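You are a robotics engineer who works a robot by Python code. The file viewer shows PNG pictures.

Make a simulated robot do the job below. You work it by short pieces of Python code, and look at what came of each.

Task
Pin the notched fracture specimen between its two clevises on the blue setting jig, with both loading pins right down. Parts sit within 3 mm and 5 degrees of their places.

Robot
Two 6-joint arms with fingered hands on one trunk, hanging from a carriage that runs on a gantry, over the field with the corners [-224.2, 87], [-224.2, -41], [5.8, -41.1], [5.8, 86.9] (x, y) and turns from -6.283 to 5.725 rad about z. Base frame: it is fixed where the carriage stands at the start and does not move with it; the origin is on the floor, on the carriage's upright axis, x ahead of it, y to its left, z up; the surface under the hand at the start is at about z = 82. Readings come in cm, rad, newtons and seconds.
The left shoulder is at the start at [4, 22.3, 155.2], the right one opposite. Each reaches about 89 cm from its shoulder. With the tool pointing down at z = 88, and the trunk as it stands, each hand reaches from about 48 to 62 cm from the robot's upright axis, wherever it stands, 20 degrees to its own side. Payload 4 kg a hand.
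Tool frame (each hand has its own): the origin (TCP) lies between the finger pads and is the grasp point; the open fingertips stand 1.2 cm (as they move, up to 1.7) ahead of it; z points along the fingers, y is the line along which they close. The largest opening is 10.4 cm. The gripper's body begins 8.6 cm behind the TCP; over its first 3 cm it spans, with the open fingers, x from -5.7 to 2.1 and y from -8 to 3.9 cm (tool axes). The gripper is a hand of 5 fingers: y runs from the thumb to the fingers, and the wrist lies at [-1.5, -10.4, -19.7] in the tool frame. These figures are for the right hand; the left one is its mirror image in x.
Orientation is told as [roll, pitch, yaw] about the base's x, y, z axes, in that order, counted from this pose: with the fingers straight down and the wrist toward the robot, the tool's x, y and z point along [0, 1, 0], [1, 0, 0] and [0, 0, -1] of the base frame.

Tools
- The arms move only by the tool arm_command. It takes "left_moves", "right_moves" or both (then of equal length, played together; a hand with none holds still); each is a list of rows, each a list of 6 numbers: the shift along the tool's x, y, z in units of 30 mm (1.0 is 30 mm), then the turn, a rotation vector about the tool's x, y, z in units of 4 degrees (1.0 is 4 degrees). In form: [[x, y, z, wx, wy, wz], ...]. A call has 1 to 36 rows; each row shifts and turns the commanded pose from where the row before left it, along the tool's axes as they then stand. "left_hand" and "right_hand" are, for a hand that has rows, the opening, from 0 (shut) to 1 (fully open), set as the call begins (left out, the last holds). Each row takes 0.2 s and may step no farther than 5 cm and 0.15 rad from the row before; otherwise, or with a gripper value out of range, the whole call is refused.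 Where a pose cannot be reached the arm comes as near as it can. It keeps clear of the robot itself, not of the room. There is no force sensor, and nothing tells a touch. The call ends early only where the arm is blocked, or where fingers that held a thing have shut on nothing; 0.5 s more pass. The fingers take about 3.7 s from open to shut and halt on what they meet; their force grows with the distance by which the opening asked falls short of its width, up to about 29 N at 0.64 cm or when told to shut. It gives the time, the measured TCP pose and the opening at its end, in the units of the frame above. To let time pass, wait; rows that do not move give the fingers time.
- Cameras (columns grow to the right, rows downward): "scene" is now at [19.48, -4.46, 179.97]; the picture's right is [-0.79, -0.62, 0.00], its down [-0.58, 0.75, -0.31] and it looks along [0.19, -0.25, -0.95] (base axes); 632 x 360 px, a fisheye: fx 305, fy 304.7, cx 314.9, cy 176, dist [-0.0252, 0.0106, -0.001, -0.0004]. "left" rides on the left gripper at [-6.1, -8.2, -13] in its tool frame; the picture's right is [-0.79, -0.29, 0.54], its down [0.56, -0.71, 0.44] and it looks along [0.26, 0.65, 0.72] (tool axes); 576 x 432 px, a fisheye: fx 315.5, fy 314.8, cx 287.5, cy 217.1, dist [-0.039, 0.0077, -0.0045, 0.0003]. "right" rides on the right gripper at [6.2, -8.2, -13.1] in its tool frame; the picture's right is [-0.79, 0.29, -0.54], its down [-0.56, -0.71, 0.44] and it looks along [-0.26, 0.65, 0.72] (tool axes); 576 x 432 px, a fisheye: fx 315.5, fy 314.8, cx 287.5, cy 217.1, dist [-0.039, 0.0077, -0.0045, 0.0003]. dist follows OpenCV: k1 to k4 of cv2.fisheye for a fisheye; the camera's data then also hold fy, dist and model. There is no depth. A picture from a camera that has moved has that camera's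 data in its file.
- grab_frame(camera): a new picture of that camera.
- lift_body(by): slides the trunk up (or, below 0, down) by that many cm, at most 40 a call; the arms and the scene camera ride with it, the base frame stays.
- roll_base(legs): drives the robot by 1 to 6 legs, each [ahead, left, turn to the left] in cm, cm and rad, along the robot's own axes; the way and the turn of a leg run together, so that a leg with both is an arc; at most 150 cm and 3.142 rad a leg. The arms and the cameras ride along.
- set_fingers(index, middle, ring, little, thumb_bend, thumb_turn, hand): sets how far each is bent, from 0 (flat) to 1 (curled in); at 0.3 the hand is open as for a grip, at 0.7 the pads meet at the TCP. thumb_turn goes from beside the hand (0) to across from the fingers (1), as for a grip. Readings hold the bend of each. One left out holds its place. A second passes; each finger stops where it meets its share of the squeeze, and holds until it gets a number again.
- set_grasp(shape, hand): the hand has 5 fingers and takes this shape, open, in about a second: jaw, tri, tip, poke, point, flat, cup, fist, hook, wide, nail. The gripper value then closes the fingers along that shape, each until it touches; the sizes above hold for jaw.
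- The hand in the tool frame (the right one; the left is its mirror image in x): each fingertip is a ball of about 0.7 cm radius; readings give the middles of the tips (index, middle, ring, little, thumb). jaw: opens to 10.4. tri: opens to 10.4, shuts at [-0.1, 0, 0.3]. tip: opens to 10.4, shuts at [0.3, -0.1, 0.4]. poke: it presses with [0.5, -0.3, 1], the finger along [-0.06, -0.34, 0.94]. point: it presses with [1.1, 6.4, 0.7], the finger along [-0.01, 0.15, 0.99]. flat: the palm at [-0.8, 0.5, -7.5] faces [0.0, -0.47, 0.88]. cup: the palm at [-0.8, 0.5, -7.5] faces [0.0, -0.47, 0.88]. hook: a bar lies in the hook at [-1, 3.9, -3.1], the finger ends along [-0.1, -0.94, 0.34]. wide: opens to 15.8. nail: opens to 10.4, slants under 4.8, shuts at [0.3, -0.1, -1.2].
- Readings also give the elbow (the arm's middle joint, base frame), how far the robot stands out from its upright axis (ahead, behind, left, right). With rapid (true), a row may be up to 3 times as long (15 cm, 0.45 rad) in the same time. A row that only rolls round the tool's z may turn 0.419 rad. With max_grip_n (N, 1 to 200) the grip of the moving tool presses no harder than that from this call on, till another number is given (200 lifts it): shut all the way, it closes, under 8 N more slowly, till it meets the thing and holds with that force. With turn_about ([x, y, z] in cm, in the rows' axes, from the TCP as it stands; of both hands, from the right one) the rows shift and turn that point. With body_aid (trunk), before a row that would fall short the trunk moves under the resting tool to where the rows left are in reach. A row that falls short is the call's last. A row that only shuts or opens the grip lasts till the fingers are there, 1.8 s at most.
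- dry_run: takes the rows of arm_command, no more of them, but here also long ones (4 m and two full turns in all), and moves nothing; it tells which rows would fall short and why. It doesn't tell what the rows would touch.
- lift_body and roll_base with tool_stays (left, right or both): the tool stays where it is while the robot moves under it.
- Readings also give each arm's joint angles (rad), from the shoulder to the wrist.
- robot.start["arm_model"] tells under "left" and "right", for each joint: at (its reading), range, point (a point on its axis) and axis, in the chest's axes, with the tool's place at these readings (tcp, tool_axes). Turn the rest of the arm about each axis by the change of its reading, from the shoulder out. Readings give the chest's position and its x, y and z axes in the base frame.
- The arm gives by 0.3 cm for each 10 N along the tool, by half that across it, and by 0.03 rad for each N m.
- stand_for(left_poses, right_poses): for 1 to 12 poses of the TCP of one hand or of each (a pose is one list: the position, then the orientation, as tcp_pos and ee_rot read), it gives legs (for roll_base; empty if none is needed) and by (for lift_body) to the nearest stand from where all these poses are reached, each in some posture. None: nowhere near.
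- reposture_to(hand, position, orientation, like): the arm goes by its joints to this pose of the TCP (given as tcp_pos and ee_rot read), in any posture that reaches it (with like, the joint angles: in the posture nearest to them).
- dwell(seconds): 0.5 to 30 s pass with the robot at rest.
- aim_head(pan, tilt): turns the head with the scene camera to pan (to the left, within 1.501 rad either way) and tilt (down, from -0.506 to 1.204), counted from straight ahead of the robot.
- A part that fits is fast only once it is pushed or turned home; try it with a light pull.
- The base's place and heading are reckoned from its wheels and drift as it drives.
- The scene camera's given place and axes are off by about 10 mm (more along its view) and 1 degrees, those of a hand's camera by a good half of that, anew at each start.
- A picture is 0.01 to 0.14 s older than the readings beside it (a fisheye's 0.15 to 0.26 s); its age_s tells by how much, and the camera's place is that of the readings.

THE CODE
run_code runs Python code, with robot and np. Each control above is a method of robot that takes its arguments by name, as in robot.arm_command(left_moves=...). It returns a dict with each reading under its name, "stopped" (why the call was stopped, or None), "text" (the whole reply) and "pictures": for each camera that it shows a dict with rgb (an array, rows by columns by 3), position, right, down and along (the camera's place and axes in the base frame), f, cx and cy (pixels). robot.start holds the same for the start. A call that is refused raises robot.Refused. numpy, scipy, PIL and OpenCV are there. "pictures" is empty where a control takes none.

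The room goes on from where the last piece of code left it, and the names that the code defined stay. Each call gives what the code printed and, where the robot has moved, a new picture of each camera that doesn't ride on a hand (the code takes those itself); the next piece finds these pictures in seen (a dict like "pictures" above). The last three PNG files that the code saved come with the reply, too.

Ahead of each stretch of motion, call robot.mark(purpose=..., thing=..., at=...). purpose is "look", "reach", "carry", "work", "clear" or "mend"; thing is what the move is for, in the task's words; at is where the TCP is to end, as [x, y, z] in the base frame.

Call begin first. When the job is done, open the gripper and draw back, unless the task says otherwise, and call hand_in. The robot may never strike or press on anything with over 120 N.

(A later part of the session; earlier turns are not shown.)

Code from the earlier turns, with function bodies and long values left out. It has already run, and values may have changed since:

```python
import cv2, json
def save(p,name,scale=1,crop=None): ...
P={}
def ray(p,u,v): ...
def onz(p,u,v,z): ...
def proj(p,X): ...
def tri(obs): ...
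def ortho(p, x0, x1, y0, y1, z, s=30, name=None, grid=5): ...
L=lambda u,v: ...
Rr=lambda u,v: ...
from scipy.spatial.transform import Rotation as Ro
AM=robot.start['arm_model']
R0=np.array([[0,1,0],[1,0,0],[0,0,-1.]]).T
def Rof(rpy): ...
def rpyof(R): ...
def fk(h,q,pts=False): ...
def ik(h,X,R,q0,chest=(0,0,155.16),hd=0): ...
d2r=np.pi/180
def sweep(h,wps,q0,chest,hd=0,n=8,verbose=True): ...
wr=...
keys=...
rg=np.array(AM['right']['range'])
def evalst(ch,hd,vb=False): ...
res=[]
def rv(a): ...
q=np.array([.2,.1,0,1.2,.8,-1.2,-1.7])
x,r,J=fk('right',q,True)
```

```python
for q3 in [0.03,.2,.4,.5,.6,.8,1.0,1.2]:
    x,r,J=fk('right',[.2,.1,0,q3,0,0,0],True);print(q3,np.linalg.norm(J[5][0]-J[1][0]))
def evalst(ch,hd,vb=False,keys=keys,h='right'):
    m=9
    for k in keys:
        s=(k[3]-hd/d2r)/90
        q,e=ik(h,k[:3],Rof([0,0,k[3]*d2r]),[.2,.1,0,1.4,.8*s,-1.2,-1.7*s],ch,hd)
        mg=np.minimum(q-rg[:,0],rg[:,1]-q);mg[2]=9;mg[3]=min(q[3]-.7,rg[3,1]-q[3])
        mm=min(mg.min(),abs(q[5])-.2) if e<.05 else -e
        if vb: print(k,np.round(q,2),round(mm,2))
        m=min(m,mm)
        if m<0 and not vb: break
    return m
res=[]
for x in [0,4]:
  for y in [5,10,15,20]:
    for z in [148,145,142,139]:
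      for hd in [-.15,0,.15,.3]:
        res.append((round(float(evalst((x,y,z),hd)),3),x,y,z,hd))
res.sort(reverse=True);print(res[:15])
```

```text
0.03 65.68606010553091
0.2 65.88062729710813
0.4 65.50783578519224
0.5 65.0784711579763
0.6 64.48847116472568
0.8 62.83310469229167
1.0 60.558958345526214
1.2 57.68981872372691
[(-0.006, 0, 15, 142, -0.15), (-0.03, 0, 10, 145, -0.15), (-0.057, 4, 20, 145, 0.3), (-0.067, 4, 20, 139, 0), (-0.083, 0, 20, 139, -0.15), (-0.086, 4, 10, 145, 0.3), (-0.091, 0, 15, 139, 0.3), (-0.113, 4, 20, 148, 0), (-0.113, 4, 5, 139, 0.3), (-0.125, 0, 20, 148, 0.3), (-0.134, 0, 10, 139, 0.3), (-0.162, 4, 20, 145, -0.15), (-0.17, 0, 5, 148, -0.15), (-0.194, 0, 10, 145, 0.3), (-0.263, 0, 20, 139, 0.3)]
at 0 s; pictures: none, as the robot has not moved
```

```python
def ik(h,X,R,q0,chest=(0,0,155.16),hd=0,vb=False):
    Rz=Ro.from_euler('z',hd).as_matrix()
    X=Rz.T@(np.array(X,float)-chest);R=Rz.T@R
    q=np.array(q0,float);rg=np.array(AM[h]['range'])
    for it in range(40):
        x,r,J=fk(h,q,True)
        e=np.r_[X-x,20*Ro.from_matrix(R@r.T).as_rotvec()]
        if vb: print(np.round(q,2),np.round(e,2))
        if np.linalg.norm(e)<.01:break
        Jm=np.array([np.r_[np.cross(a,x-p),20*a] for p,a in J]).T
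        dq=Jm.T@np.linalg.solve(Jm@Jm.T+.3*np.eye(6),e)
        dq*=min(1,.3/np.abs(dq).max())
        q=np.clip(q+dq,rg[:,0],rg[:,1])
    if vb: print(np.linalg.svd(Jm)[1])
    return q,np.linalg.norm(e)
ik('right',[55,-35,92],Rof([0,0,90*d2r]),[.2,.1,0,1.4,.8,-1.2,-1.7],(4,10,148),0,True)
evalst((4,12,143),0,True)
```

```text
[ 0.2  0.1  0.   1.4  0.8 -1.2 -1.7] [ -1.52 -24.2    1.22  -0.6    7.99   2.95]
[ 0.34  0.4   0.    1.26  1.07 -1.45 -1.67] [ -0.16 -10.42  -2.42  -0.49   4.     2.25]
[ 0.5   0.45  0.    0.96  1.09 -1.56 -1.82] [ 0.54 -5.51 -2.06 -0.83  2.03  1.26]
[ 0.66  0.44  0.    0.66  1.   -1.6  -1.98] [ 0.94 -3.37 -1.45 -0.74  0.83  0.35]
[ 0.82  0.43  0.    0.36  0.91 -1.55 -2.12] [ 1.18 -2.53 -1.18 -0.53  0.36 -0.13]
[ 0.93  0.43  0.    0.13  0.83 -1.43 -2.22] [ 1.26 -0.78 -0.79  0.81  0.73  0.13]
[ 0.77  0.44  0.    0.43  0.89 -1.55 -2.1 ] [ 1.44 -1.07 -0.83  0.53  0.39 -0.21]
[ 0.93  0.43  0.    0.13  0.83 -1.46 -2.22] [ 1.74 -1.47 -1.03  0.4   0.3  -0.41]
[ 0.78  0.44  0.    0.43  0.89 -1.57 -2.1 ] [ 1.73 -1.51 -1.    0.26  0.13 -0.55]
[ 0.94  0.42  0.    0.13  0.83 -1.48 -2.23] [ 1.97 -1.78 -1.15  0.21  0.1  -0.67]
[ 0.78  0.43  0.    0.43  0.89 -1.58 -2.1 ] [ 1.86 -1.7  -1.08  0.13  0.02 -0.71]
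[ 0.94  0.42  0.    0.13  0.82 -1.49 -2.23] [ 2.08 -1.91 -1.21  0.12  0.01 -0.8 ]
[ 0.78  0.43  0.    0.43  0.89 -1.59 -2.1 ] [ 1.93 -1.78 -1.13  0.07 -0.03 -0.79]
[ 0.94  0.42  0.    0.13  0.82 -1.49 -2.23] [ 2.14 -1.97 -1.24  0.08 -0.03 -0.86]
[ 0.78  0.43  0.    0.43  0.89 -1.59 -2.1 ] [ 1.96 -1.82 -1.15  0.04 -0.06 -0.83]
[ 0.94  0.42  0.    0.13  0.82 -1.49 -2.23] [ 2.16 -2.   -1.26  0.06 -0.05 -0.89]
[ 0.78  0.43  0.    0.43  0.89 -1.59 -2.1 ] [ 1.98 -1.84 -1.16  0.02 -0.07 -0.85]
[ 0.94  0.42  0.    0.13  0.82 -1.5  -2.23] [ 2.17 -2.01 -1.26  0.05 -0.06 -0.91]
[ 0.78  0.43  0.    0.43  0.89 -1.59 -2.1 ] [ 1.98 -1.85 -1.16  0.02 -0.07 -0.86]
[ 0.94  0.42  0.    0.13  0.82 -1.5  -2.23] [ 2.18 -2.01 -1.27  0.05 -0.06 -0.91]
[ 0.78  0.43  0.    0.43  0.89 -1.59 -2.1 ] [ 1.99 -1.85 -1.17  0.01 -0.08 -0.86]
[ 0.94  0.42  0.    0.13  0.82 -1.5  -2.23] [ 2.18 -2.02 -1.27  0.04 -0.06 -0.92]
[ 0.78  0.43  0.    0.43  0.89 -1.59 -2.1 ] [ 1.99 -1.85 -1.17  0.01 -0.08 -0.87]
[ 0.94  0.42  0.    0.13  0.82 -1.5  -2.23] [ 2.18 -2.02 -1.27  0.04 -0.06 -0.92]
[ 0.78  0.43  0.    0.43  0.89 -1.59 -2.1 ] [ 1.99 -1.85 -1.17  0.01 -0.08 -0.87]
[ 0.94  0.42  0.    0.13  0.82 -1.5  -2.23] [ 2.18 -2.02 -1.27  0.04 -0.06 -0.92]
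[ 0.78  0.43  0.    0.43  0.89 -1.59 -2.1 ] [ 1.99 -1.85 -1.17  0.01 -0.08 -0.87]
[ 0.94  0.42  0.    0.13  0.82 -1.5  -2.23] [ 2.18 -2.02 -1.27  0.04 -0.06 -0.92]
[ 0.78  0.43  0.    0.43  0.89 -1.59 -2.1 ] [ 1.99 -1.85 -1.17  0.01 -0.08 -0.87]
[ 0.94  0.42  0.    0.13  0.82 -1.5  -2.23] [ 2.18 -2.02 -1.27  0.04 -0.06 -0.92]
[ 0.78  0.43  0.    0.43  0.89 -1.59 -2.1 ] [ 1.99 -1.85 -1.17  0.01 -0.08 -0.87]
[ 0.94  0.42  0.    0.13  0.82 -1.5  -2.23] [ 2.18 -2.02 -1.27  0.04 -0.06 -0.92]
[ 0.78  0.43  0.    0.43  0.89 -1.59 -2.1 ] [ 1.99 -1.85 -1.17  0.01 -0.08 -0.87]
[ 0.94  0.42  0.    0.13  0.82 -1.5  -2.23] [ 2.18 -2.02 -1.27  0.04 -0.06 -0.92]
[ 0.78  0.43  0.    0.43  0.89 -1.59 -2.1 ] [ 1.99 -1.85 -1.17  0.01 -0.08 -0.87]
[ 0.94  0.42  0.    0.13  0.82 -1.5  -2.23] [ 2.18 -2.02 -1.27  0.04 -0.06 -0.92]
[ 0.78  0.43  0.    0.43  0.89 -1.59 -2.1 ] [ 1.99 -1.85 -1.17  0.01 -0.08 -0.87]
[ 0.94  0.42  0.    0.13  0.82 -1.5  -2.23] [ 2.18 -2.02 -1.27  0.04 -0.06 -0.92]
[ 0.78  0.43  0.    0.43  0.89 -1.59 -2.1 ] [ 1.99 -1.85 -1.17  0.01 -0.08 -0.87]
[ 0.94  0.42  0.    0.13  0.82 -1.5  -2.23] [ 2.18 -2.02 -1.27  0.04 -0.06 -0.92]
[88.49542455 78.04304754 26.61856429 23.08372159 14.19650847  1.7187906 ]
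[45, -23, 97, 90] [ 0.12  0.59  0.    1.73  1.26 -1.72 -1.35] 0.29
[45, -23, 83.5, 90] [ 0.2   0.4   0.    1.26  1.03 -1.57 -1.72] 0.44
[45, -28, 92, 0] [-0.27  0.5   0.    1.9   0.36 -0.95  0.19] 0.61
[45, -33, 92, -90] [ 0.05  0.2   0.    1.57 -0.45 -1.61  1.54] 0.4
[45, -33, 85, -90] [ 0.06  0.16  0.    1.33 -0.49 -1.41  1.65] 0.56
[20, -31, 93, -97] [-0.72  0.27  0.    2.17 -0.41 -1.63  1.87] 0.34
[20, -31, 84, -97] [-0.63  0.18  0.    1.85 -0.49 -1.38  1.93] 0.52
[40, -35, 85, -90] [-0.09  0.23  0.    1.48 -0.42 -1.41  1.66] 0.59
[31, -10, 94, -32] [-0.61 -0.4   0.    2.19 -0.65 -0.88  0.3 ] -6.17
[31, -10, 84, -32] [-0.58 -0.35  0.    1.82 -0.76 -0.68  0.74] 0.05
[43, -22, 94, 30] [-0.29  0.55  0.    2.03  0.73 -1.06 -0.33] 0.48
[55, -35, 92, 90] [ 0.83  0.49  0.    0.46  0.9  -1.67 -2.07] -1.63
[55, -35, 85, 90] [ 0.81  0.44  0.    0.32  0.88 -1.53 -2.19] -5.13
[60.4, -14.5, 95, 60] [ 0.44  0.2   0.    1.35  0.75 -1.48 -1.05] 0.52
[60.4, -14.5, 87.5, 60] [ 0.48  0.17  0.    1.07  0.75 -1.3  -1.22] 0.37
[44, -35, 95, 90] [ 0.19  0.77  0.    1.37  1.4  -1.69 -1.65] 0.32
[69, -14, 87.5, 60] [ 0.98  0.13  0.    0.2   0.76 -1.02 -1.5 ] -2.37
[69, -14, 95, 60] [ 0.83  0.14  0.    0.71  0.7  -1.3  -1.25] 0.01
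[46, -35, 88, 90] [ 0.37  0.6   0.    0.98  1.17 -1.66 -1.9 ] 0.28
at 0 s; pictures: none, as the robot has not moved
```

```python
def fkb(h,Q):
    m=AM[h];N=len(Q);R=np.tile(np.eye(3),(N,1,1));t=np.zeros((N,3));PP=[];AA=[]
    for i in range(7):
        a=np.array(m['axis'][i]);p=np.array(m['point'][i])
        PP.append(R@p+t);AA.append(R@a)
        if np.linalg.norm(a)<.5: continue
        k=a/np.linalg.norm(a);K=np.array([[0,-k[2],k[1]],[k[2],0,-k[0]],[-k[1],k[0],0]]);th=(Q[:,i]-m['at'][i])[:,None,None]
        Ri=np.eye(3)+np.sin(th)*K+(1-np.cos(th))*(K@K)
        t=t+np.einsum('nij,nj->ni',R,p-Ri@p);R=R@Ri
    return R@np.array(m['tcp'])+t,R@np.array(m['tool_axes']).T,np.stack(PP,1),np.stack(AA,1)
def ikb(h,key,S):
    N=len(S);Rz=Ro.from_euler('z',S[:,3:4]).as_matrix()
    X=np.einsum('nji,nj->ni',Rz,np.array(key[:3])-S[:,:3]);R=Rz.transpose(0,2,1)@Rof([0,0,key[3]*d2r])
    rel=key[3]*d2r-S[:,3];sg=1 if h=='right' else -1
    Q=np.tile([0,.2,0,1.5,0,-1.2,0],(N,1)).astype(float);Q[:,4]=.7*np.sin(rel)*sg;Q[:,6]=np.clip(-rel*sg,-3,3)
    for it in range(25):
        x,r,p,a=fkb(h,Q)
        e=np.c_[X-x,20*Ro.from_matrix(R@r.transpose(0,2,1)).as_rotvec()]
        J=np.concatenate([np.cross(a,x[:,None]-p),20*a],2).transpose(0,2,1)
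        dq=(J.transpose(0,2,1)@np.linalg.solve(J@J.transpose(0,2,1)+np.eye(6),e[...,None]))[...,0]
        dq*=np.minimum(1,.3/np.abs(dq).max(1).clip(1e-9))[:,None]
        Q=np.clip(Q+dq,rg[:,0],rg[:,1])
    en=np.linalg.norm(e,axis=1)
    mg=np.minimum(Q-rg[:,0],rg[:,1]-Q);mg[:,2]=np.abs(Q[:,5])-.2;mg[:,3]=np.minimum(Q[:,3]-.5,rg[3,1]-Q[:,3])
    return np.where(en<.05,mg.min(1),-en),Q
S=np.array([[x,y,z,hd] for x in [-10,-3,4] for y in range(-40,41,6) for z in [155,150,145] for hd in np.arange(-1.6,.7,.2)])
print(len(S))
T={
 'S':[[[45,-23,93,a],[45,-23,83.5,a],[45,-28,90,(a+b)/2],[45,-33,90,b],[45,-33,85,b]] for a,b in [(90,-90),(-90,90),(0,-180),(-180,0),(0,180),(180,0)]],
 'A':[[[20,-31,92,a-7],[20,-31,84.5,a-7],[35,-35,90,a],[41,-35,85,a]] for a in (90,-90)],
 'B':[[[31,-10,92,a-122],[31,-10,84.5,a-122],[43,-22,92,a-61],[54,-35,90,a],[54,-35,85,a],[49,-35,85,a]] for a in (90,-90)],
 'Pk':[[[60.4,-14.5,96,a],[60.4,-14.5,87.5,a],[69,-14,87.5,a],[69,-14,96,a]] for a in (90,45,0,-45,-90)],
 'Pi':[[[44,-35,96,a],[46,-35,88,a]] for a in (90,45,0,-45,-90)]}
import time;t0=time.time()
M={}
for k,opts in T.items():
    M[k]=np.array([[np.min([ikb(h,key,S)[0] for key in o],0) for o in opts] for h in('left','right')])
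print(time.time()-t0)
tot=np.min([M[k].max((0,1)) for k in M],0)
for i in np.argsort(-tot)[:20]:
    print(np.round(S[i],2),round(tot[i],2),{k:[('LR'[a]+str(b)) for a,b in zip(*np.where(M[k][:,:,i]>.08))] for k in M})
```

```text
1512
20.99797749519348
[ -3.    8.  145.   -1.6] 0.31 {'S': ['L2', 'L3'], 'A': ['L1'], 'B': ['L1'], 'Pk': ['L1'], 'Pi': ['L2', 'L3', 'L4']}
[-10.  -16.  150.   -1.2] 0.3 {'S': ['L1', 'L3'], 'A': ['L1'], 'B': ['L1'], 'Pk': ['L2'], 'Pi': ['L1', 'L2', 'L3', 'L4']}
[ -3. -28. 150.  -1.] 0.29 {'S': ['L2', 'L3'], 'A': ['L1'], 'B': ['L1'], 'Pk': ['L1', 'L2'], 'Pi': ['L1', 'L2', 'L3', 'L4']}
[-10.   -4.  145.   -1.4] 0.28 {'S': ['L2', 'L3'], 'A': ['L1'], 'B': ['L1'], 'Pk': ['L1'], 'Pi': ['L2', 'L3', 'L4']}
[ -3.   14.  145.   -1.6] 0.27 {'S': ['L3'], 'A': ['L1'], 'B': ['L1'], 'Pk': ['L1', 'L2'], 'Pi': ['L2', 'L3', 'L4']}
[ -3.    8.  150.   -1.6] 0.27 {'S': ['L3'], 'A': ['L1'], 'B': ['L1'], 'Pk': ['L1', 'L2'], 'Pi': ['L2', 'L3', 'L4']}
[-10.  -16.  145.   -1.2] 0.26 {'S': ['L2', 'L3'], 'A': ['L1'], 'B': ['L1'], 'Pk': ['L1'], 'Pi': ['L1', 'L2', 'L3', 'L4']}
[-10.    2.  145.   -1.4] 0.24 {'S': ['L3'], 'A': ['L1'], 'B': ['L1'], 'Pk': ['L2'], 'Pi': ['L1', 'L2', 'L3', 'L4']}
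[ -3.  -22.  155.   -1.2] 0.24 {'S': ['L0', 'L2', 'L3'], 'A': ['L1'], 'B': ['L1'], 'Pk': ['L1', 'L2'], 'Pi': ['L1', 'L2', 'L3', 'L4']}
[ -3.    2.  150.   -1.6] 0.21 {'S': ['L2', 'L3'], 'A': ['L1'], 'B': ['L1'], 'Pk': ['L1', 'L2'], 'Pi': ['L2', 'L3', 'L4']}
[ -3.  -10.  155.   -1.4] 0.21 {'S': ['L3'], 'A': ['L1'], 'B': ['L1'], 'Pk': ['L1', 'L2'], 'Pi': ['L1', 'L2', 'L3', 'L4']}
[-10. -28. 150.  -1.] 0.21 {'S': ['L1', 'L2', 'L3'], 'A': ['L1'], 'B': ['L1'], 'Pk': ['L2'], 'Pi': ['L1', 'L2', 'L3', 'L4']}
[ -3.  -22.  150.   -1.2] 0.2 {'S': ['L2', 'L3'], 'A': ['L1'], 'B': ['L1'], 'Pk': ['L0', 'L1'], 'Pi': ['L1', 'L2', 'L3', 'L4']}
[-10. -28. 145.  -1.] 0.2 {'S': ['L2', 'L3'], 'A': ['L1'], 'B': ['L1'], 'Pk': ['L1'], 'Pi': ['L1', 'L2', 'L3', 'L4']}
[ -3.  -16.  155.   -1.2] 0.19 {'S': ['L1', 'L3'], 'A': ['L1'], 'B': ['L1'], 'Pk': ['L1', 'L2'], 'Pi': ['L1', 'L2', 'L3', 'L4']}
[ -3.  -10.  150.   -1.4] 0.19 {'S': ['L2', 'L3'], 'A': ['L1'], 'B': ['L1'], 'Pk': ['L1', 'L2'], 'Pi': ['L1', 'L2', 'L3', 'L4']}
[-10.  -10.  145.   -1.2] 0.19 {'S': ['L2', 'L3'], 'A': ['L1'], 'B': ['L1'], 'Pk': ['L1', 'L2'], 'Pi': ['L1', 'L2', 'L3', 'L4']}
[ -3. -22. 155.  -1.] 0.18 {'S': ['L0', 'L1', 'L3'], 'A': ['L1'], 'B': ['L1'], 'Pk': ['L2', 'L3'], 'Pi': ['L1', 'L2', 'L3', 'L4']}
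[ -3.  -28.  155.   -1.2] 0.18 {'S': ['L0', 'L2', 'L3'], 'A': ['L1'], 'B': ['L1'], 'Pk': ['L1'], 'Pi': ['L1', 'L2', 'L3', 'L4']}
[ -3.   -4.  150.   -1.4] 0.17 {'S': ['L2', 'L3'], 'A': ['L1'], 'B': ['L1'], 'Pk': ['L1', 'L2'], 'Pi': ['L1', 'L2', 'L3', 'L4']}
at 0 s; pictures: none, as the robot has not moved
```

```python
S=np.array([[x,y,z,hd] for x in [0,4] for y in range(-24,13,3) for z in [155,151,148,145,142] for hd in np.arange(-.6,.35,.15)])
T2={
 'S':[[[45,-23,93,a],[45,-23,83.5,a],[45,-28,90,(a+b)/2],[45,-33,90,b],[45,-33,85,b]] for a,b in [(90,-90),(-90,90)]],
 'A':[[[20,-31,92,a-7],[20,-31,84.5,a-7],[35,-35,90,a],[41,-35,85,a]] for a in (90,-90)],
 'B':[[[31,-10,92,a],[31,-10,84.5,a],[43,-22,92,(a+b)/2],[54,-35,90,b],[54,-35,85,b],[49,-35,85,b]] for a,b in ((-32,90),(-212,-90),(148,-90))],
 'A2':[[[20,-31,92,a],[20,-31,84.5,a],[37,-35,94,(a+b)/2],[54,-35,90,b],[54,-35,85,b],[49,-35,85,b]] for a,b in ((83,-90),(-97,90))],
 'B2':[[[31,-10,92,a],[31,-10,84.5,a],[36,-35,90,b],[41,-35,85,b]] for a,b in ((-32,-90),(148,90))],
 'Pk':[[[60.4,-14.5,95,a],[60.4,-14.5,87.5,a],[69,-14,87.5,a],[69,-14,94,a]] for a in (60,30,0,-30,-60)],
 'Pi':[[[44,-35,96,a],[46,-35,88,a]] for a in (80,-80)]}
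M={k:np.array([[np.min([ikb(h,key,S)[0] for key in o],0) for o in opts] for h in('left','right')]) for k,opts in T2.items()}
mx=lambda k:M[k].max((0,1))
pin=np.minimum(M['Pk'].max(1),M['Pi'].max(1)).max(0)
tot=np.min([mx('S'),pin,np.maximum(np.minimum(mx('A'),mx('B')),np.minimum(mx('A2'),mx('B2')))],0)
def show(i): print(np.round(S[i],2),round(tot[i],2),{k:[('LR'[a]+str(b)) for a,b in zip(*np.where(M[k][:,:,i]>.05))] for k in M})
for i in np.argsort(-tot)[:15]: show(i)
print()
for i in np.where((S[:,0]==0)&(S[:,1]==0)&(abs(S[:,3])<.01))[0]: show(i)
print()
for i in [i for i in np.argsort(-tot) if abs(S[i,3])<.01][:8]: show(i)
```

```text
[  4.   12.  151.    0.3] 0.11 {'S': ['R0', 'R1'], 'A': ['R1'], 'B': ['R2'], 'A2': [], 'B2': ['R0', 'R1'], 'Pk': ['R1', 'R2', 'R3'], 'Pi': ['R0', 'R1']}
[4.00e+00 1.20e+01 1.51e+02 1.50e-01] 0.08 {'S': ['R0'], 'A': ['R0', 'R1'], 'B': [], 'A2': ['R0'], 'B2': ['R0'], 'Pk': ['R2'], 'Pi': ['R0', 'R1']}
[  4.   12.  148.    0.3] 0.07 {'S': ['R0', 'R1'], 'A': ['R1'], 'B': ['R2'], 'A2': [], 'B2': ['R0', 'R1'], 'Pk': ['R1', 'R2', 'R3', 'R4'], 'Pi': ['R0', 'R1']}
[  4.    9.  151.    0.3] 0.06 {'S': ['R0', 'R1'], 'A': ['R1'], 'B': ['R2'], 'A2': [], 'B2': ['R0', 'R1'], 'Pk': ['R1', 'R2', 'R3'], 'Pi': ['R0', 'R1']}
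[  4.   12.  145.    0.3] 0.05 {'S': ['R0', 'R1'], 'A': ['R1'], 'B': [], 'A2': [], 'B2': ['R0'], 'Pk': ['R0', 'R1', 'R2', 'R3', 'R4'], 'Pi': ['R0', 'R1']}
[  4.   -9.  151.    0.3] 0.05 {'S': ['R0', 'R1'], 'A': ['R0'], 'B': [], 'A2': ['R0'], 'B2': [], 'Pk': ['R1', 'R2'], 'Pi': ['R0', 'R1']}
[4.00e+00 9.00e+00 1.51e+02 1.50e-01] 0.04 {'S': ['R0', 'R1'], 'A': ['R0', 'R1'], 'B': [], 'A2': ['R0'], 'B2': [], 'Pk': ['R2'], 'Pi': ['R0', 'R1']}
[  0.   12.  148.    0.3] 0.03 {'S': ['R0', 'R1'], 'A': ['R1'], 'B': [], 'A2': [], 'B2': ['R0'], 'Pk': ['R1', 'R2', 'R3'], 'Pi': ['R0', 'R1']}
[  4.    6.  151.    0.3] 0.02 {'S': ['R0', 'R1'], 'A': ['R1'], 'B': [], 'A2': [], 'B2': [], 'Pk': ['R1', 'R2', 'R3'], 'Pi': ['R0', 'R1']}
[  4.   -6.  151.    0.3] 0.02 {'S': ['R0', 'R1'], 'A': ['R0', 'R1'], 'B': [], 'A2': ['R0', 'R1'], 'B2': [], 'Pk': ['R1', 'R2'], 'Pi': ['R0', 'R1']}
[  4.   12.  142.    0.3] 0.01 {'S': ['R0', 'R1'], 'A': [], 'B': ['R2'], 'A2': [], 'B2': ['R0', 'R1'], 'Pk': ['R0', 'R1', 'R2', 'R3', 'R4'], 'Pi': ['R1']}
[  4.    12.   148.     0.15] 0.01 {'S': ['R0', 'R1'], 'A': ['R1'], 'B': [], 'A2': [], 'B2': ['R0'], 'Pk': ['R1', 'R2', 'R3'], 'Pi': ['R0', 'R1']}
[  0.   12.  145.    0.3] 0.0 {'S': ['R0', 'R1'], 'A': ['R1'], 'B': [], 'A2': [], 'B2': ['R0'], 'Pk': ['R1', 'R2', 'R3'], 'Pi': ['R0', 'R1']}
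[  4.    9.  148.    0.3] 0.0 {'S': ['R0', 'R1'], 'A': ['R1'], 'B': [], 'A2': [], 'B2': ['R0'], 'Pk': ['R0', 'R1', 'R2', 'R3', 'R4'], 'Pi': ['R0', 'R1']}
[  4.    3.  151.    0.3] 0.0 {'S': ['R0', 'R1'], 'A': ['R1'], 'B': [], 'A2': [], 'B2': [], 'Pk': ['R1', 'R2', 'R3'], 'Pi': ['R0', 'R1']}

[  0.   0. 155.   0.] -7.87 {'S': [], 'A': ['R1'], 'B': [], 'A2': [], 'B2': [], 'Pk': [], 'Pi': ['R1']}
[  0.   0. 151.   0.] -5.21 {'S': ['R0'], 'A': ['R0', 'R1'], 'B': [], 'A2': [], 'B2': [], 'Pk': [], 'Pi': ['R0', 'R1']}
[  0.   0. 148.   0.] -3.63 {'S': ['R0', 'R1'], 'A': ['R0', 'R1'], 'B': [], 'A2': [], 'B2': [], 'Pk': [], 'Pi': ['R0', 'R1']}
[  0.   0. 145.   0.] -6.67 {'S': ['R0', 'R1'], 'A': ['R0', 'R1'], 'B': [], 'A2': ['R0'], 'B2': [], 'Pk': [], 'Pi': ['R0', 'R1']}
[  0.   0. 142.   0.] -9.92 {'S': ['R0'], 'A': ['R0', 'R1'], 'B': [], 'A2': ['R0'], 'B2': [], 'Pk': [], 'Pi': ['R0', 'R1']}

[  4.  12. 148.   0.] -0.32 {'S': ['R0'], 'A': ['R0', 'R1'], 'B': [], 'A2': ['R0'], 'B2': [], 'Pk': [], 'Pi': ['R0', 'R1']}
[  4.  12. 151.   0.] -1.38 {'S': ['R0'], 'A': ['R1'], 'B': [], 'A2': [], 'B2': [], 'Pk': [], 'Pi': ['R1']}
[  0.  12. 145.   0.] -1.41 {'S': ['R0'], 'A': ['R0', 'R1'], 'B': [], 'A2': [], 'B2': [], 'Pk': [], 'Pi': ['R0', 'R1']}
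[  4.   9. 151.   0.] -1.83 {'S': ['R0'], 'A': ['R0', 'R1'], 'B': [], 'A2': [], 'B2': [], 'Pk': [], 'Pi': ['R0', 'R1']}
[  4.   3. 151.   0.] -2.03 {'S': ['R0', 'R1'], 'A': ['R0', 'R1'], 'B': [], 'A2': [], 'B2': [], 'Pk': [], 'Pi': ['R0', 'R1']}
[  0.  12. 148.   0.] -2.55 {'S': ['R0'], 'A': ['R1'], 'B': [], 'A2': [], 'B2': [], 'Pk': [], 'Pi': ['R1']}
[  4.   0. 151.   0.] -2.65 {'S': ['R0', 'R1'], 'A': ['R0', 'R1'], 'B': [], 'A2': [], 'B2': [], 'Pk': [], 'Pi': ['R0', 'R1']}
[  4.  12. 145.   0.] -2.7 {'S': ['R0', 'R1'], 'A': ['R0', 'R1'], 'B': [], 'A2': ['R0'], 'B2': [], 'Pk': ['R1', 'R2', 'R3'], 'Pi': ['R0', 'R1']}
at 0 s; pictures: none, as the robot has not moved
```

```python
ortho(P['scene'],-150,200,-200,100,0,3.5,'o1.png',grid=25)
save(P['scene'],'s.png',2)
S=np.array([[x,y,z,hd] for x in [-8,-5,-2,1,4] for y in range(-34,1,3) for z in [155.16,152,149] for hd in np.arange(-1.4,-.65,.1)])
KK=[[62.2,-2.7,98.2,0],[45,-23,95,0],[45,-23,83.3,0],[45,-28,90,-90],[45,-33,90,-180],[45,-33,85,-180],[45,-33,94,-180],[31,-10,94,-212],[31,-10,84.5,-212],[43,-22,92,-151],[54,-35,92,-90],[54,-35,85,-90],[20,-31,94,-97],[20,-31,84.5,-97],[60.4,-14.5,96,0],[60.4,-14.5,87.5,0],[69,-14,87.5,10],[69,-14,95,10],[44,-35,97,0],[44,-35,88,0],[46,-35,97,-90]]
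MM=np.array([ikb('left',k,S)[0] for k in KK]);tot=MM.min(0)
for i in np.argsort(-tot)[:12]: print(np.round(S[i],2),np.round(MM[:,i],2))
print()
for i in [i for i in np.argsort(-tot) if S[i,2]>155][:8]: print(np.round(S[i],2),np.round(MM[:,i],2))
```

```text
[ -2.   -25.   155.16  -1.  ] [0.18 0.56 0.43 0.47 0.26 0.25 0.17 0.22 0.21 0.68 0.63 0.55 0.21 0.28
 0.55 0.33 0.31 0.57 0.34 0.37 0.67]
[ -2.   -19.   155.16  -1.1 ] [0.15 0.54 0.51 0.44 0.31 0.14 0.22 0.2  0.31 0.73 0.59 0.51 0.14 0.23
 0.55 0.41 0.36 0.64 0.34 0.36 0.66]
[  1.   -31.   155.16  -0.9 ] [0.16 0.47 0.34 0.48 0.21 0.37 0.12 0.25 0.12 0.66 0.66 0.6  0.23 0.3
 0.49 0.27 0.29 0.53 0.28 0.33 0.6 ]
[ -2.   -28.   155.16  -1.  ] [0.12 0.48 0.39 0.41 0.27 0.36 0.19 0.31 0.2  0.72 0.59 0.55 0.28 0.33
 0.46 0.27 0.26 0.51 0.39 0.4  0.59]
[ -2.   -28.   155.16  -0.9 ] [0.24 0.58 0.37 0.55 0.23 0.18 0.11 0.17 0.12 0.57 0.72 0.5  0.25 0.31
 0.54 0.3  0.26 0.56 0.31 0.35 0.69]
[  1.   -25.   155.16  -1.  ] [0.11 0.5  0.44 0.46 0.26 0.41 0.16 0.21 0.22 0.71 0.62 0.54 0.11 0.21
 0.49 0.36 0.37 0.61 0.26 0.31 0.62]
[ -2.   -31.   155.16  -0.9 ] [0.13 0.51 0.34 0.5  0.22 0.3  0.12 0.26 0.11 0.62 0.69 0.54 0.31 0.37
 0.47 0.24 0.23 0.5  0.36 0.39 0.67]
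[  1.   -28.   155.16  -0.9 ] [0.22 0.51 0.38 0.54 0.21 0.38 0.1  0.17 0.14 0.6  0.7  0.61 0.15 0.24
 0.57 0.33 0.34 0.59 0.23 0.29 0.63]
[ -5. -22. 152.  -1.] [0.13 0.62 0.54 0.55 0.2  0.21 0.1  0.13 0.27 0.61 0.72 0.56 0.22 0.29
 0.62 0.45 0.38 0.67 0.36 0.38 0.68]
[ -5.   -28.   155.16  -1.  ] [0.12 0.52 0.38 0.42 0.28 0.09 0.19 0.33 0.17 0.69 0.62 0.42 0.35 0.41
 0.46 0.23 0.11 0.47 0.47 0.46 0.58]
[ -5.   -25.   155.16  -1.1 ] [0.09 0.49 0.43 0.33 0.32 0.17 0.26 0.39 0.26 0.71 0.53 0.46 0.35 0.38
 0.43 0.26 0.18 0.48 0.5  0.48 0.48]
[ -2.   -22.   155.16  -1.  ] [0.26 0.52 0.46 0.52 0.27 0.08 0.16 0.15 0.22 0.63 0.67 0.5  0.15 0.24
 0.63 0.38 0.31 0.63 0.29 0.33 0.71]

[ -2.   -25.   155.16  -1.  ] [0.18 0.56 0.43 0.47 0.26 0.25 0.17 0.22 0.21 0.68 0.63 0.55 0.21 0.28
 0.55 0.33 0.31 0.57 0.34 0.37 0.67]
[ -2.   -19.   155.16  -1.1 ] [0.15 0.54 0.51 0.44 0.31 0.14 0.22 0.2  0.31 0.73 0.59 0.51 0.14 0.23
 0.55 0.41 0.36 0.64 0.34 0.36 0.66]
[  1.   -31.   155.16  -0.9 ] [0.16 0.47 0.34 0.48 0.21 0.37 0.12 0.25 0.12 0.66 0.66 0.6  0.23 0.3
 0.49 0.27 0.29 0.53 0.28 0.33 0.6 ]
[ -2.   -28.   155.16  -1.  ] [0.12 0.48 0.39 0.41 0.27 0.36 0.19 0.31 0.2  0.72 0.59 0.55 0.28 0.33
 0.46 0.27 0.26 0.51 0.39 0.4  0.59]
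[ -2.   -28.   155.16  -0.9 ] [0.24 0.58 0.37 0.55 0.23 0.18 0.11 0.17 0.12 0.57 0.72 0.5  0.25 0.31
 0.54 0.3  0.26 0.56 0.31 0.35 0.69]
[  1.   -25.   155.16  -1.  ] [0.11 0.5  0.44 0.46 0.26 0.41 0.16 0.21 0.22 0.71 0.62 0.54 0.11 0.21
 0.49 0.36 0.37 0.61 0.26 0.31 0.62]
[ -2.   -31.   155.16  -0.9 ] [0.13 0.51 0.34 0.5  0.22 0.3  0.12 0.26 0.11 0.62 0.69 0.54 0.31 0.37
 0.47 0.24 0.23 0.5  0.36 0.39 0.67]
[  1.   -28.   155.16  -0.9 ] [0.22 0.51 0.38 0.54 0.21 0.38 0.1  0.17 0.14 0.6  0.7  0.61 0.15 0.24
 0.57 0.33 0.34 0.59 0.23 0.29 0.63]
at 0 s; pictures: o1.png, s.png
```

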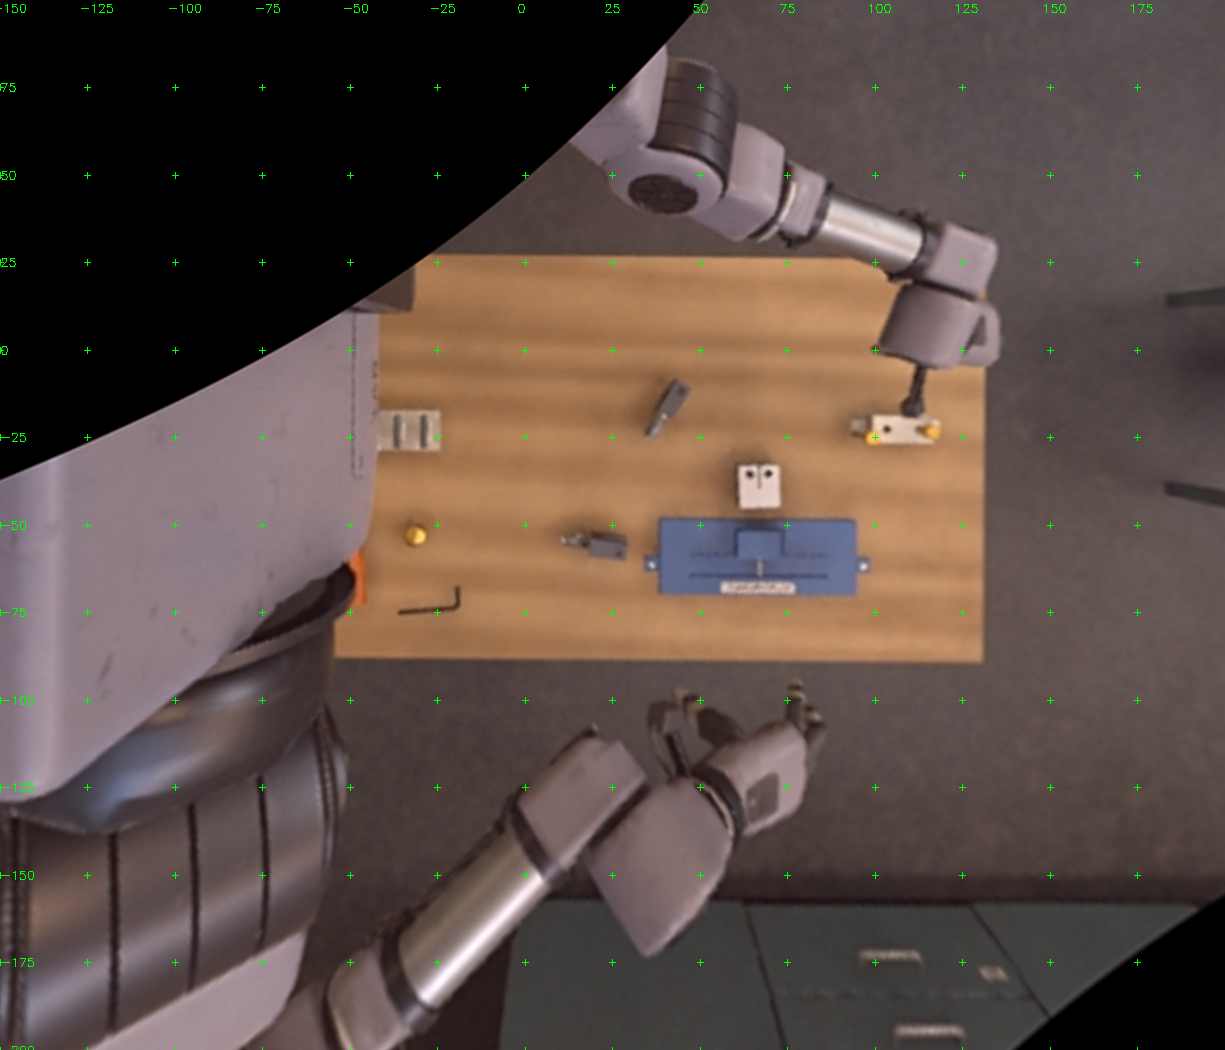

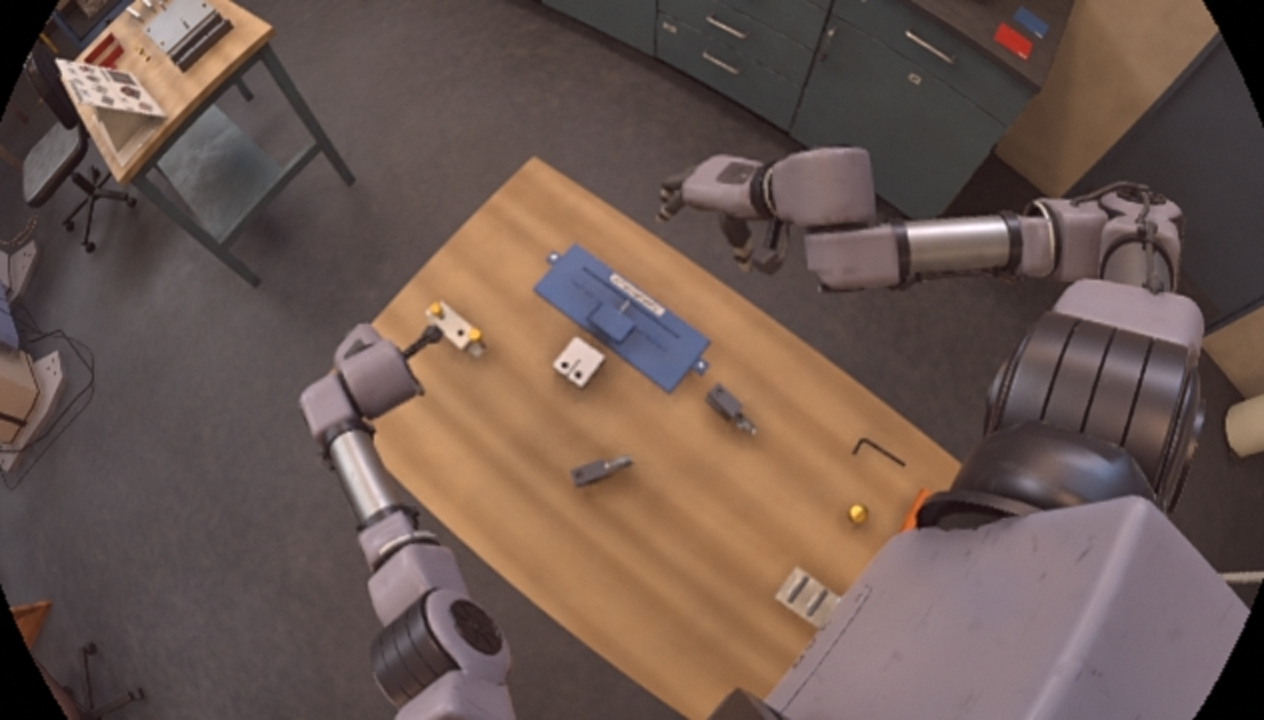

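```python
V={}
def snap(name,cam='left',n=6):
    rs=[robot.grab_frame(camera=cam) for i in range(n)]
    p=dict(rs[-1]['pictures'][cam]);p['rgb']=np.mean([r['pictures'][cam]['rgb'] for r in rs[1:]],0).round().astype(np.uint8)
    p['rd']={k:v for k,v in rs[-1].items() if k not in('pictures',)};p['allpos']=[r['pictures'][cam]['position'] for r in rs]
    V[name]=p;return p
snap('r0','right');snap('l0','left');snap('s0','scene')
print(V['r0']['rd'],V['r0']['allpos'])
save(V['r0'],'r.png',8,(0,205,110,432))
save(V['r0'],'r2.png',12,(120,215,200,300))
q0=np.array(robot.start['left_joint angles'])
for st,tg in [((0,-22,155.16,0),[50,-17,97,0]),((-1,-24,155.16,0),[47,-18,97,0]),((-1,-20,155.16,-.1),[47,-18,97,0]),((-2,-26,155.16,0),[45,-20,97,0])]:
    m,Q=ikb('left',tg,np.array([st]));print(st,tg,m,np.round(Q,2))
for s in np.linspace(0,1,11):
    x,r=fk('left',q0+(Q[0]-q0)*s);x=x+st[:3];print(np.round(x,1),np.round(x+r@[-6.1,-8.2,-13],1))
```

```text
{'stopped': None, 'text': 'taken', 'taken': ''} [array([ 26.39, -32.48, 127.97]), array([ 26.39, -32.48, 127.97]), array([ 26.39, -32.48, 127.97]), array([ 26.39, -32.48, 127.97]), array([ 26.39, -32.48, 127.97]), array([ 26.39, -32.48, 127.97])]
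(0, -22, 155.16, 0) [50, -17, 97, 0] [-5.53636936] [[ 0.08 -0.4   0.    1.25 -0.63 -0.73  0.22]]
(-1, -24, 155.16, 0) [47, -18, 97, 0] [-5.74531762] [[ 0.01 -0.4   0.    1.34 -0.6  -0.74  0.16]]
(-1, -20, 155.16, -0.1) [47, -18, 97, 0] [-5.8708675] [[-0.01 -0.4   0.    1.34 -0.7  -0.73  0.31]]
(-2, -26, 155.16, 0) [45, -20, 97, 0] [-6.42508163] [[-0.02 -0.4   0.    1.38 -0.6  -0.74  0.14]]
[ 60.2 -28.5  98.1] [ 52.  -34.6 111.1]
[ 62.5 -26.1  98.1] [ 52.3 -33.5 108.8]
[ 64.  -24.8  99.2] [ 51.9 -32.4 107.5]
[ 64.5 -24.8 100.5] [ 50.8 -31.4 106.9]
[ 63.8 -25.5 101.3] [ 48.9 -30.4 106.5]
[ 61.9 -26.3 101.2] [ 46.5 -29.2 106.2]
[ 59.2 -26.5 100.1] [ 43.9 -27.7 106.2]
[ 55.9 -25.4  98.3] [ 41.5 -26.1 106.4]
[ 52.3 -22.9  96.6] [ 39.4 -24.5 106.9]
[ 48.6 -19.   95.6] [ 37.8 -22.9 107.5]
[ 45.  -14.   95.9] [ 36.8 -21.4 108.2]
at 0 s; pictures: r.png, r2.png
```

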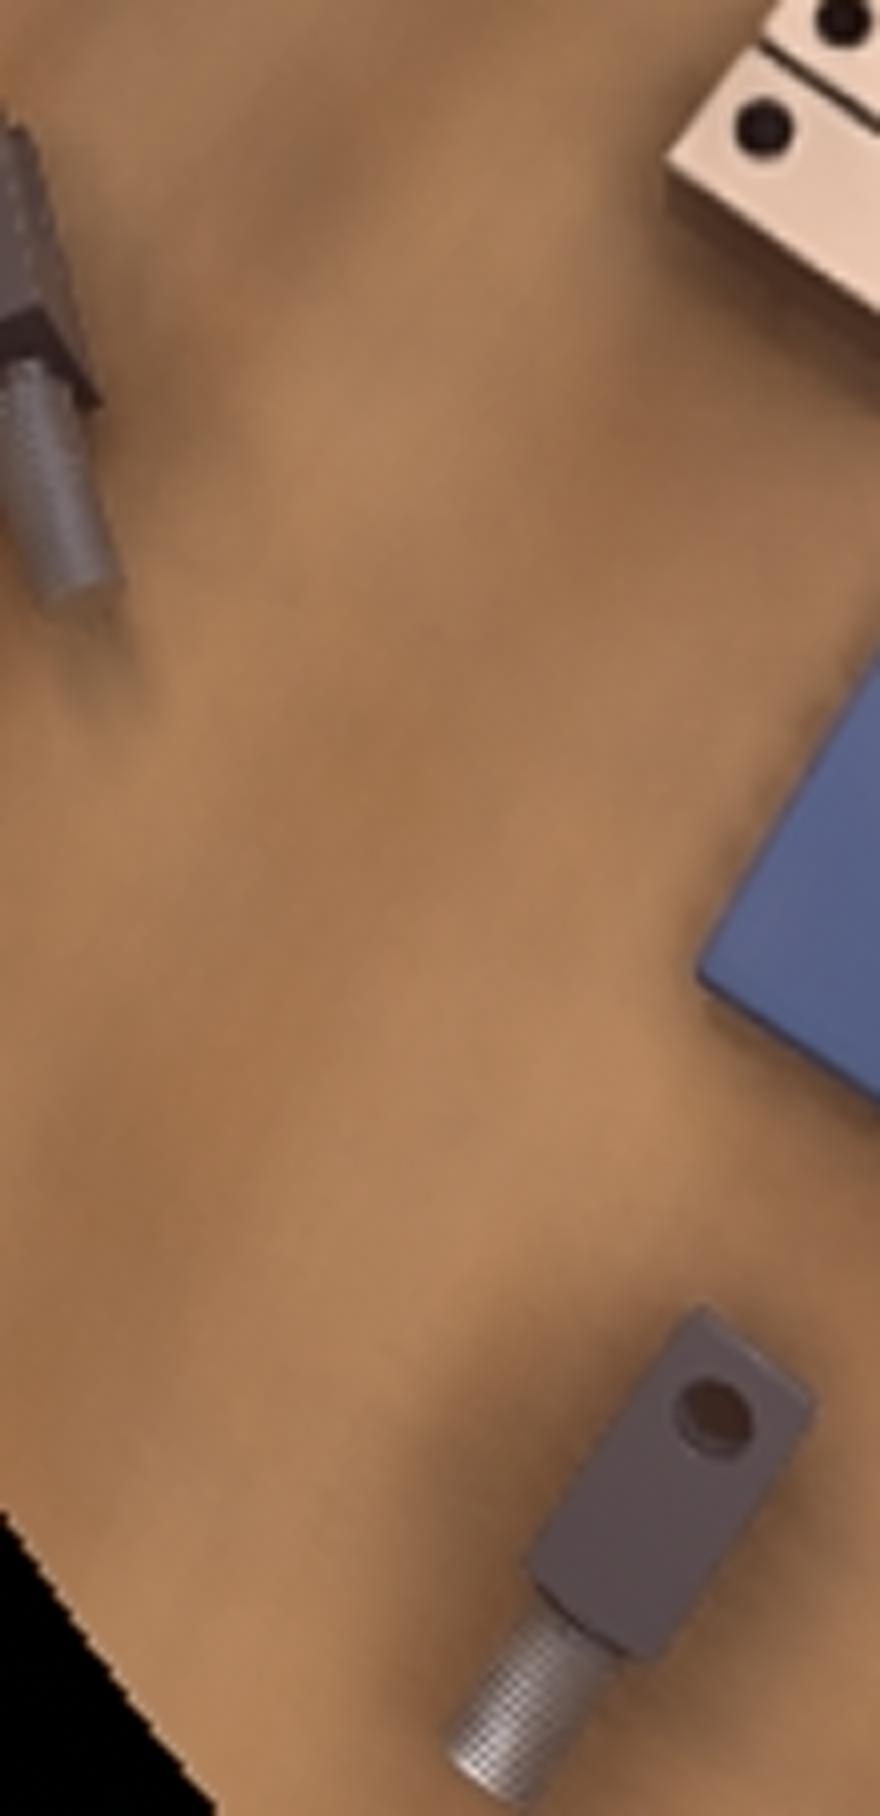

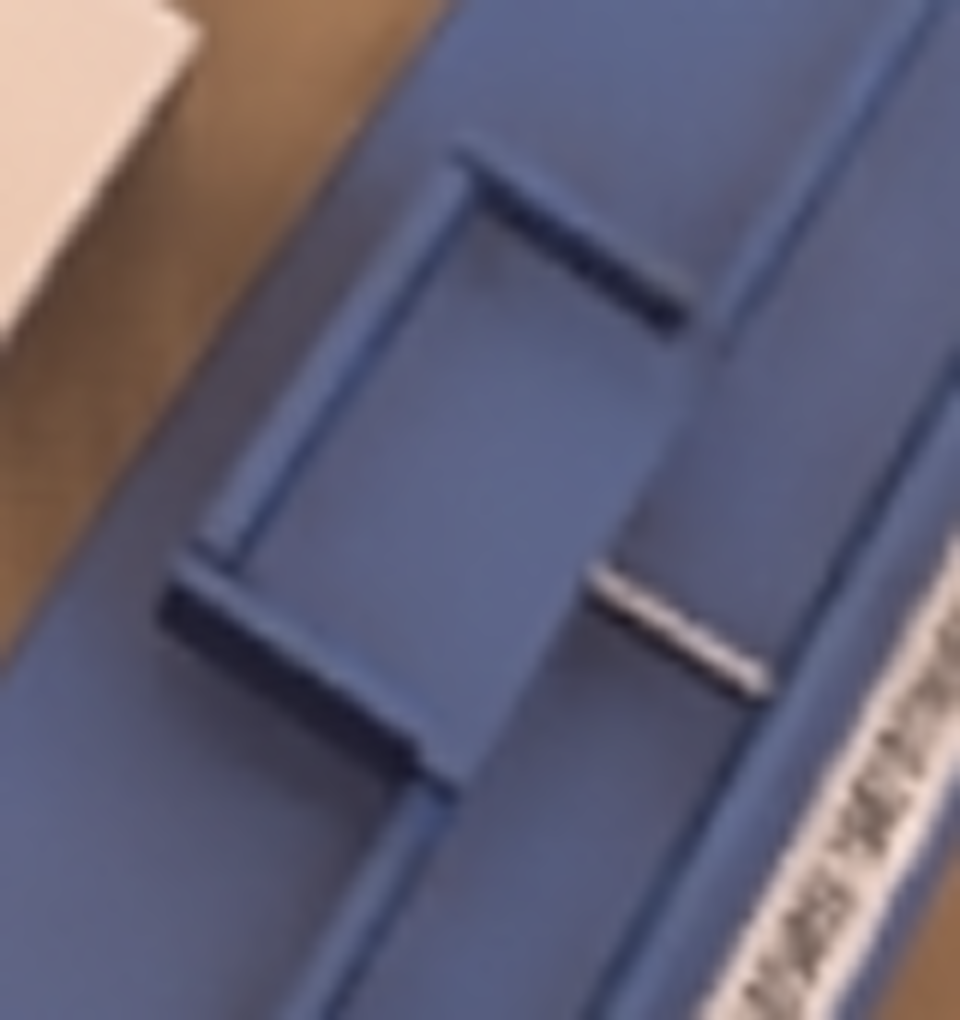

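```python
tg=[60,-4,100,-10]
m,Q=ikb('left',tg,np.array([[0,0,155.16,0]]));print(m,Q.round(2));qn=Q[0]
for s in np.linspace(0,1,11):
    x,r=fk('left',q0+(qn-q0)*s);x=x+[0,0,155.16];print(np.round(x,1),np.round(x+r@[-6.1,-8.2,-13],1),np.round(x+r@[0,-6,1],1))
def Vm(th): return np.array([[np.sin(th),-(1-np.cos(th))],[1-np.cos(th),np.sin(th)]])/th
al=np.linalg.solve(Vm(-1.),[-2,-26]);print(al)
SS=np.array([[*(Vm(-s)@al*s),155.16,-s] for s in np.linspace(.01,1,11)])
m,Q=ikb('left',tg,SS);print(np.c_[SS,m,Q].round(2))
```

```text
[-7.90284368] [[ 0.49 -0.4   0.    0.72 -0.66 -0.67  0.32]]
[62.2 -2.5 98.1] [ 54.   -8.6 111.1] [56.2 -2.5 97.1]
[65.2 -0.3 98.5] [ 55.2  -7.8 109.3] [59.6 -0.7 96.3]
[67.7  0.5 99.9] [ 55.7  -7.  108.5] [62.6  0.1 96.6]
[ 69.2  -0.  101.4] [ 55.6  -6.4 108.3] [64.6 -0.2 97.4]
[ 69.6  -1.5 102.4] [ 54.7  -5.8 108.3] [65.4 -1.3 98.1]
[ 68.8  -3.2 102.5] [ 53.6  -5.2 108.5] [64.7 -2.6 98.1]
[ 67.3  -4.3 101.6] [ 52.4  -4.5 108.8] [62.9 -3.1 97.6]
[ 65.3  -4.2 100.2] [ 51.5  -3.7 109.3] [60.5 -2.6 96.8]
[63.3 -2.8 98.8] [ 51.1  -3.1 109.9] [58.1 -0.9 96.3]
[61.8 -0.1 98. ] [ 51.2  -2.8 110.4] [56.1  1.5 96.5]
[60.9  3.4 98.4] [ 52.   -2.6 110.9] [54.9  4.3 97.5]
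[ 11.16951228 -24.79634038]
[[ 1.1000e-01 -2.5000e-01  1.5516e+02 -1.0000e-02 -7.2300e+00  4.7000e-01
  -4.0000e-01  0.0000e+00  7.5000e-01 -6.4000e-01 -6.8000e-01  3.1000e-01]
 [ 1.0700e+00 -2.7600e+00  1.5516e+02 -1.1000e-01 -3.0000e-01  3.5000e-01
  -4.0000e-01  0.0000e+00  1.0200e+00 -5.1000e-01 -7.8000e-01  2.1000e-01]
 [ 1.7700e+00 -5.3600e+00  1.5516e+02 -2.1000e-01  1.0000e-01  2.5000e-01
  -3.0000e-01  0.0000e+00  1.2300e+00 -3.9000e-01 -8.6000e-01  1.7000e-01]
 [ 2.2200e+00 -8.0200e+00  1.5516e+02 -3.1000e-01  2.3000e-01  1.6000e-01
  -1.7000e-01  0.0000e+00  1.4100e+00 -2.9000e-01 -9.3000e-01  2.0000e-01]
 [ 2.4000e+00 -1.0700e+01  1.5516e+02 -4.1000e-01  3.9000e-01  5.0000e-02
  -1.0000e-02  0.0000e+00  1.5400e+00 -1.8000e-01 -9.7000e-01  2.8000e-01]
 [ 2.3100e+00 -1.3390e+01  1.5516e+02 -5.0000e-01  5.7000e-01 -7.0000e-02
   1.7000e-01  0.0000e+00  1.6500e+00 -8.0000e-02 -9.7000e-01  4.2000e-01]
 [ 1.9600e+00 -1.6060e+01  1.5516e+02 -6.0000e-01  7.2000e-01 -2.2000e-01
   3.6000e-01  0.0000e+00  1.7100e+00  0.0000e+00 -9.2000e-01  6.2000e-01]
 [ 1.3400e+00 -1.8680e+01  1.5516e+02 -7.0000e-01  6.2000e-01 -4.2000e-01
   5.8000e-01  0.0000e+00  1.7400e+00  4.0000e-02 -8.2000e-01  8.8000e-01]
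 [ 4.7000e-01 -2.1230e+01  1.5516e+02 -8.0000e-01  4.6000e-01 -6.5000e-01
   7.9000e-01  0.0000e+00  1.7200e+00 -2.0000e-02 -6.6000e-01  1.2600e+00]
 [-6.5000e-01 -2.3670e+01  1.5516e+02 -9.0000e-01  2.3000e-01 -9.2000e-01
   9.8000e-01  0.0000e+00  1.6300e+00 -2.6000e-01 -4.9000e-01  1.8200e+00]
 [-2.0000e+00 -2.6000e+01  1.5516e+02 -1.0000e+00 -2.0200e+00 -1.1500e+00
   1.1500e+00  0.0000e+00  1.4700e+00 -7.4000e-01 -3.8000e-01  2.6300e+00]]
at 0 s; pictures: none, as the robot has not moved
```

```python
np.set_printoptions(suppress=True,precision=3,linewidth=160)
robot.mark(purpose='reach',thing='notched fracture specimen',at=[45,-22.5,83.5])
r=robot.roll_base(legs=[[float(al[0]),float(al[1]),-1.0]])
print(r['text']);last=r
```

```text
time: 3.0
left_tcp_pos: [29.3, -79.63, 98.09]
left_ee_rot: [0.002, 0.0, -0.998]
left_finger_gap: 10.37
left_shape: jaw
left_bend: [0.3, 0.3, 0.3, 0.3, 0.3, 0.98]
left_fingertips: [[-1.11, 5.84, 0.32], [1.01, 5.89, 0.36], [3.1, 5.92, -0.01], [5.55, 5.5, -1.77], [0.0, -5.88, 0.21]]
left_joint angles: [0.616, -0.293, 0.0, 0.663, 2.667, 0.689, -2.773]
left_elbow: [22.02, -40.66, 130.06]
right_tcp_pos: [-15.92, -76.15, 114.83]
right_ee_rot: [0.0, 0.0, -0.998]
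right_finger_gap: 10.34
right_shape: jaw
right_bend: [0.3, 0.3, 0.3, 0.3, 0.3, 0.98]
right_fingertips: [[1.11, 5.77, 0.32], [-1.04, 5.98, 0.44], [-3.08, 5.88, 0.02], [-5.49, 5.56, -1.83], [0.02, -5.98, 0.23]]
right_joint angles: [-0.723, 1.108, 0.0, 2.314, 0.243, -0.85, 0.937]
right_elbow: [-48.89, -51.74, 141.44]
trunk travel left (down, up): [-72.5, 7.5]
robot x, y, heading: [-2.39, -26.06, -0.995]
stands out: [69.8, 11.6, 29.2, 61.2]
chest position: [-2.19, -25.97, 155.13]
chest axes: [[0.5423, -0.8402, -0.0001], [0.8402, 0.5423, 0.0002], [-0.0001, -0.0002, 1.0]]
head pan, tilt: [-0.908, 1.253]
at 3 s; pictures: scene
```

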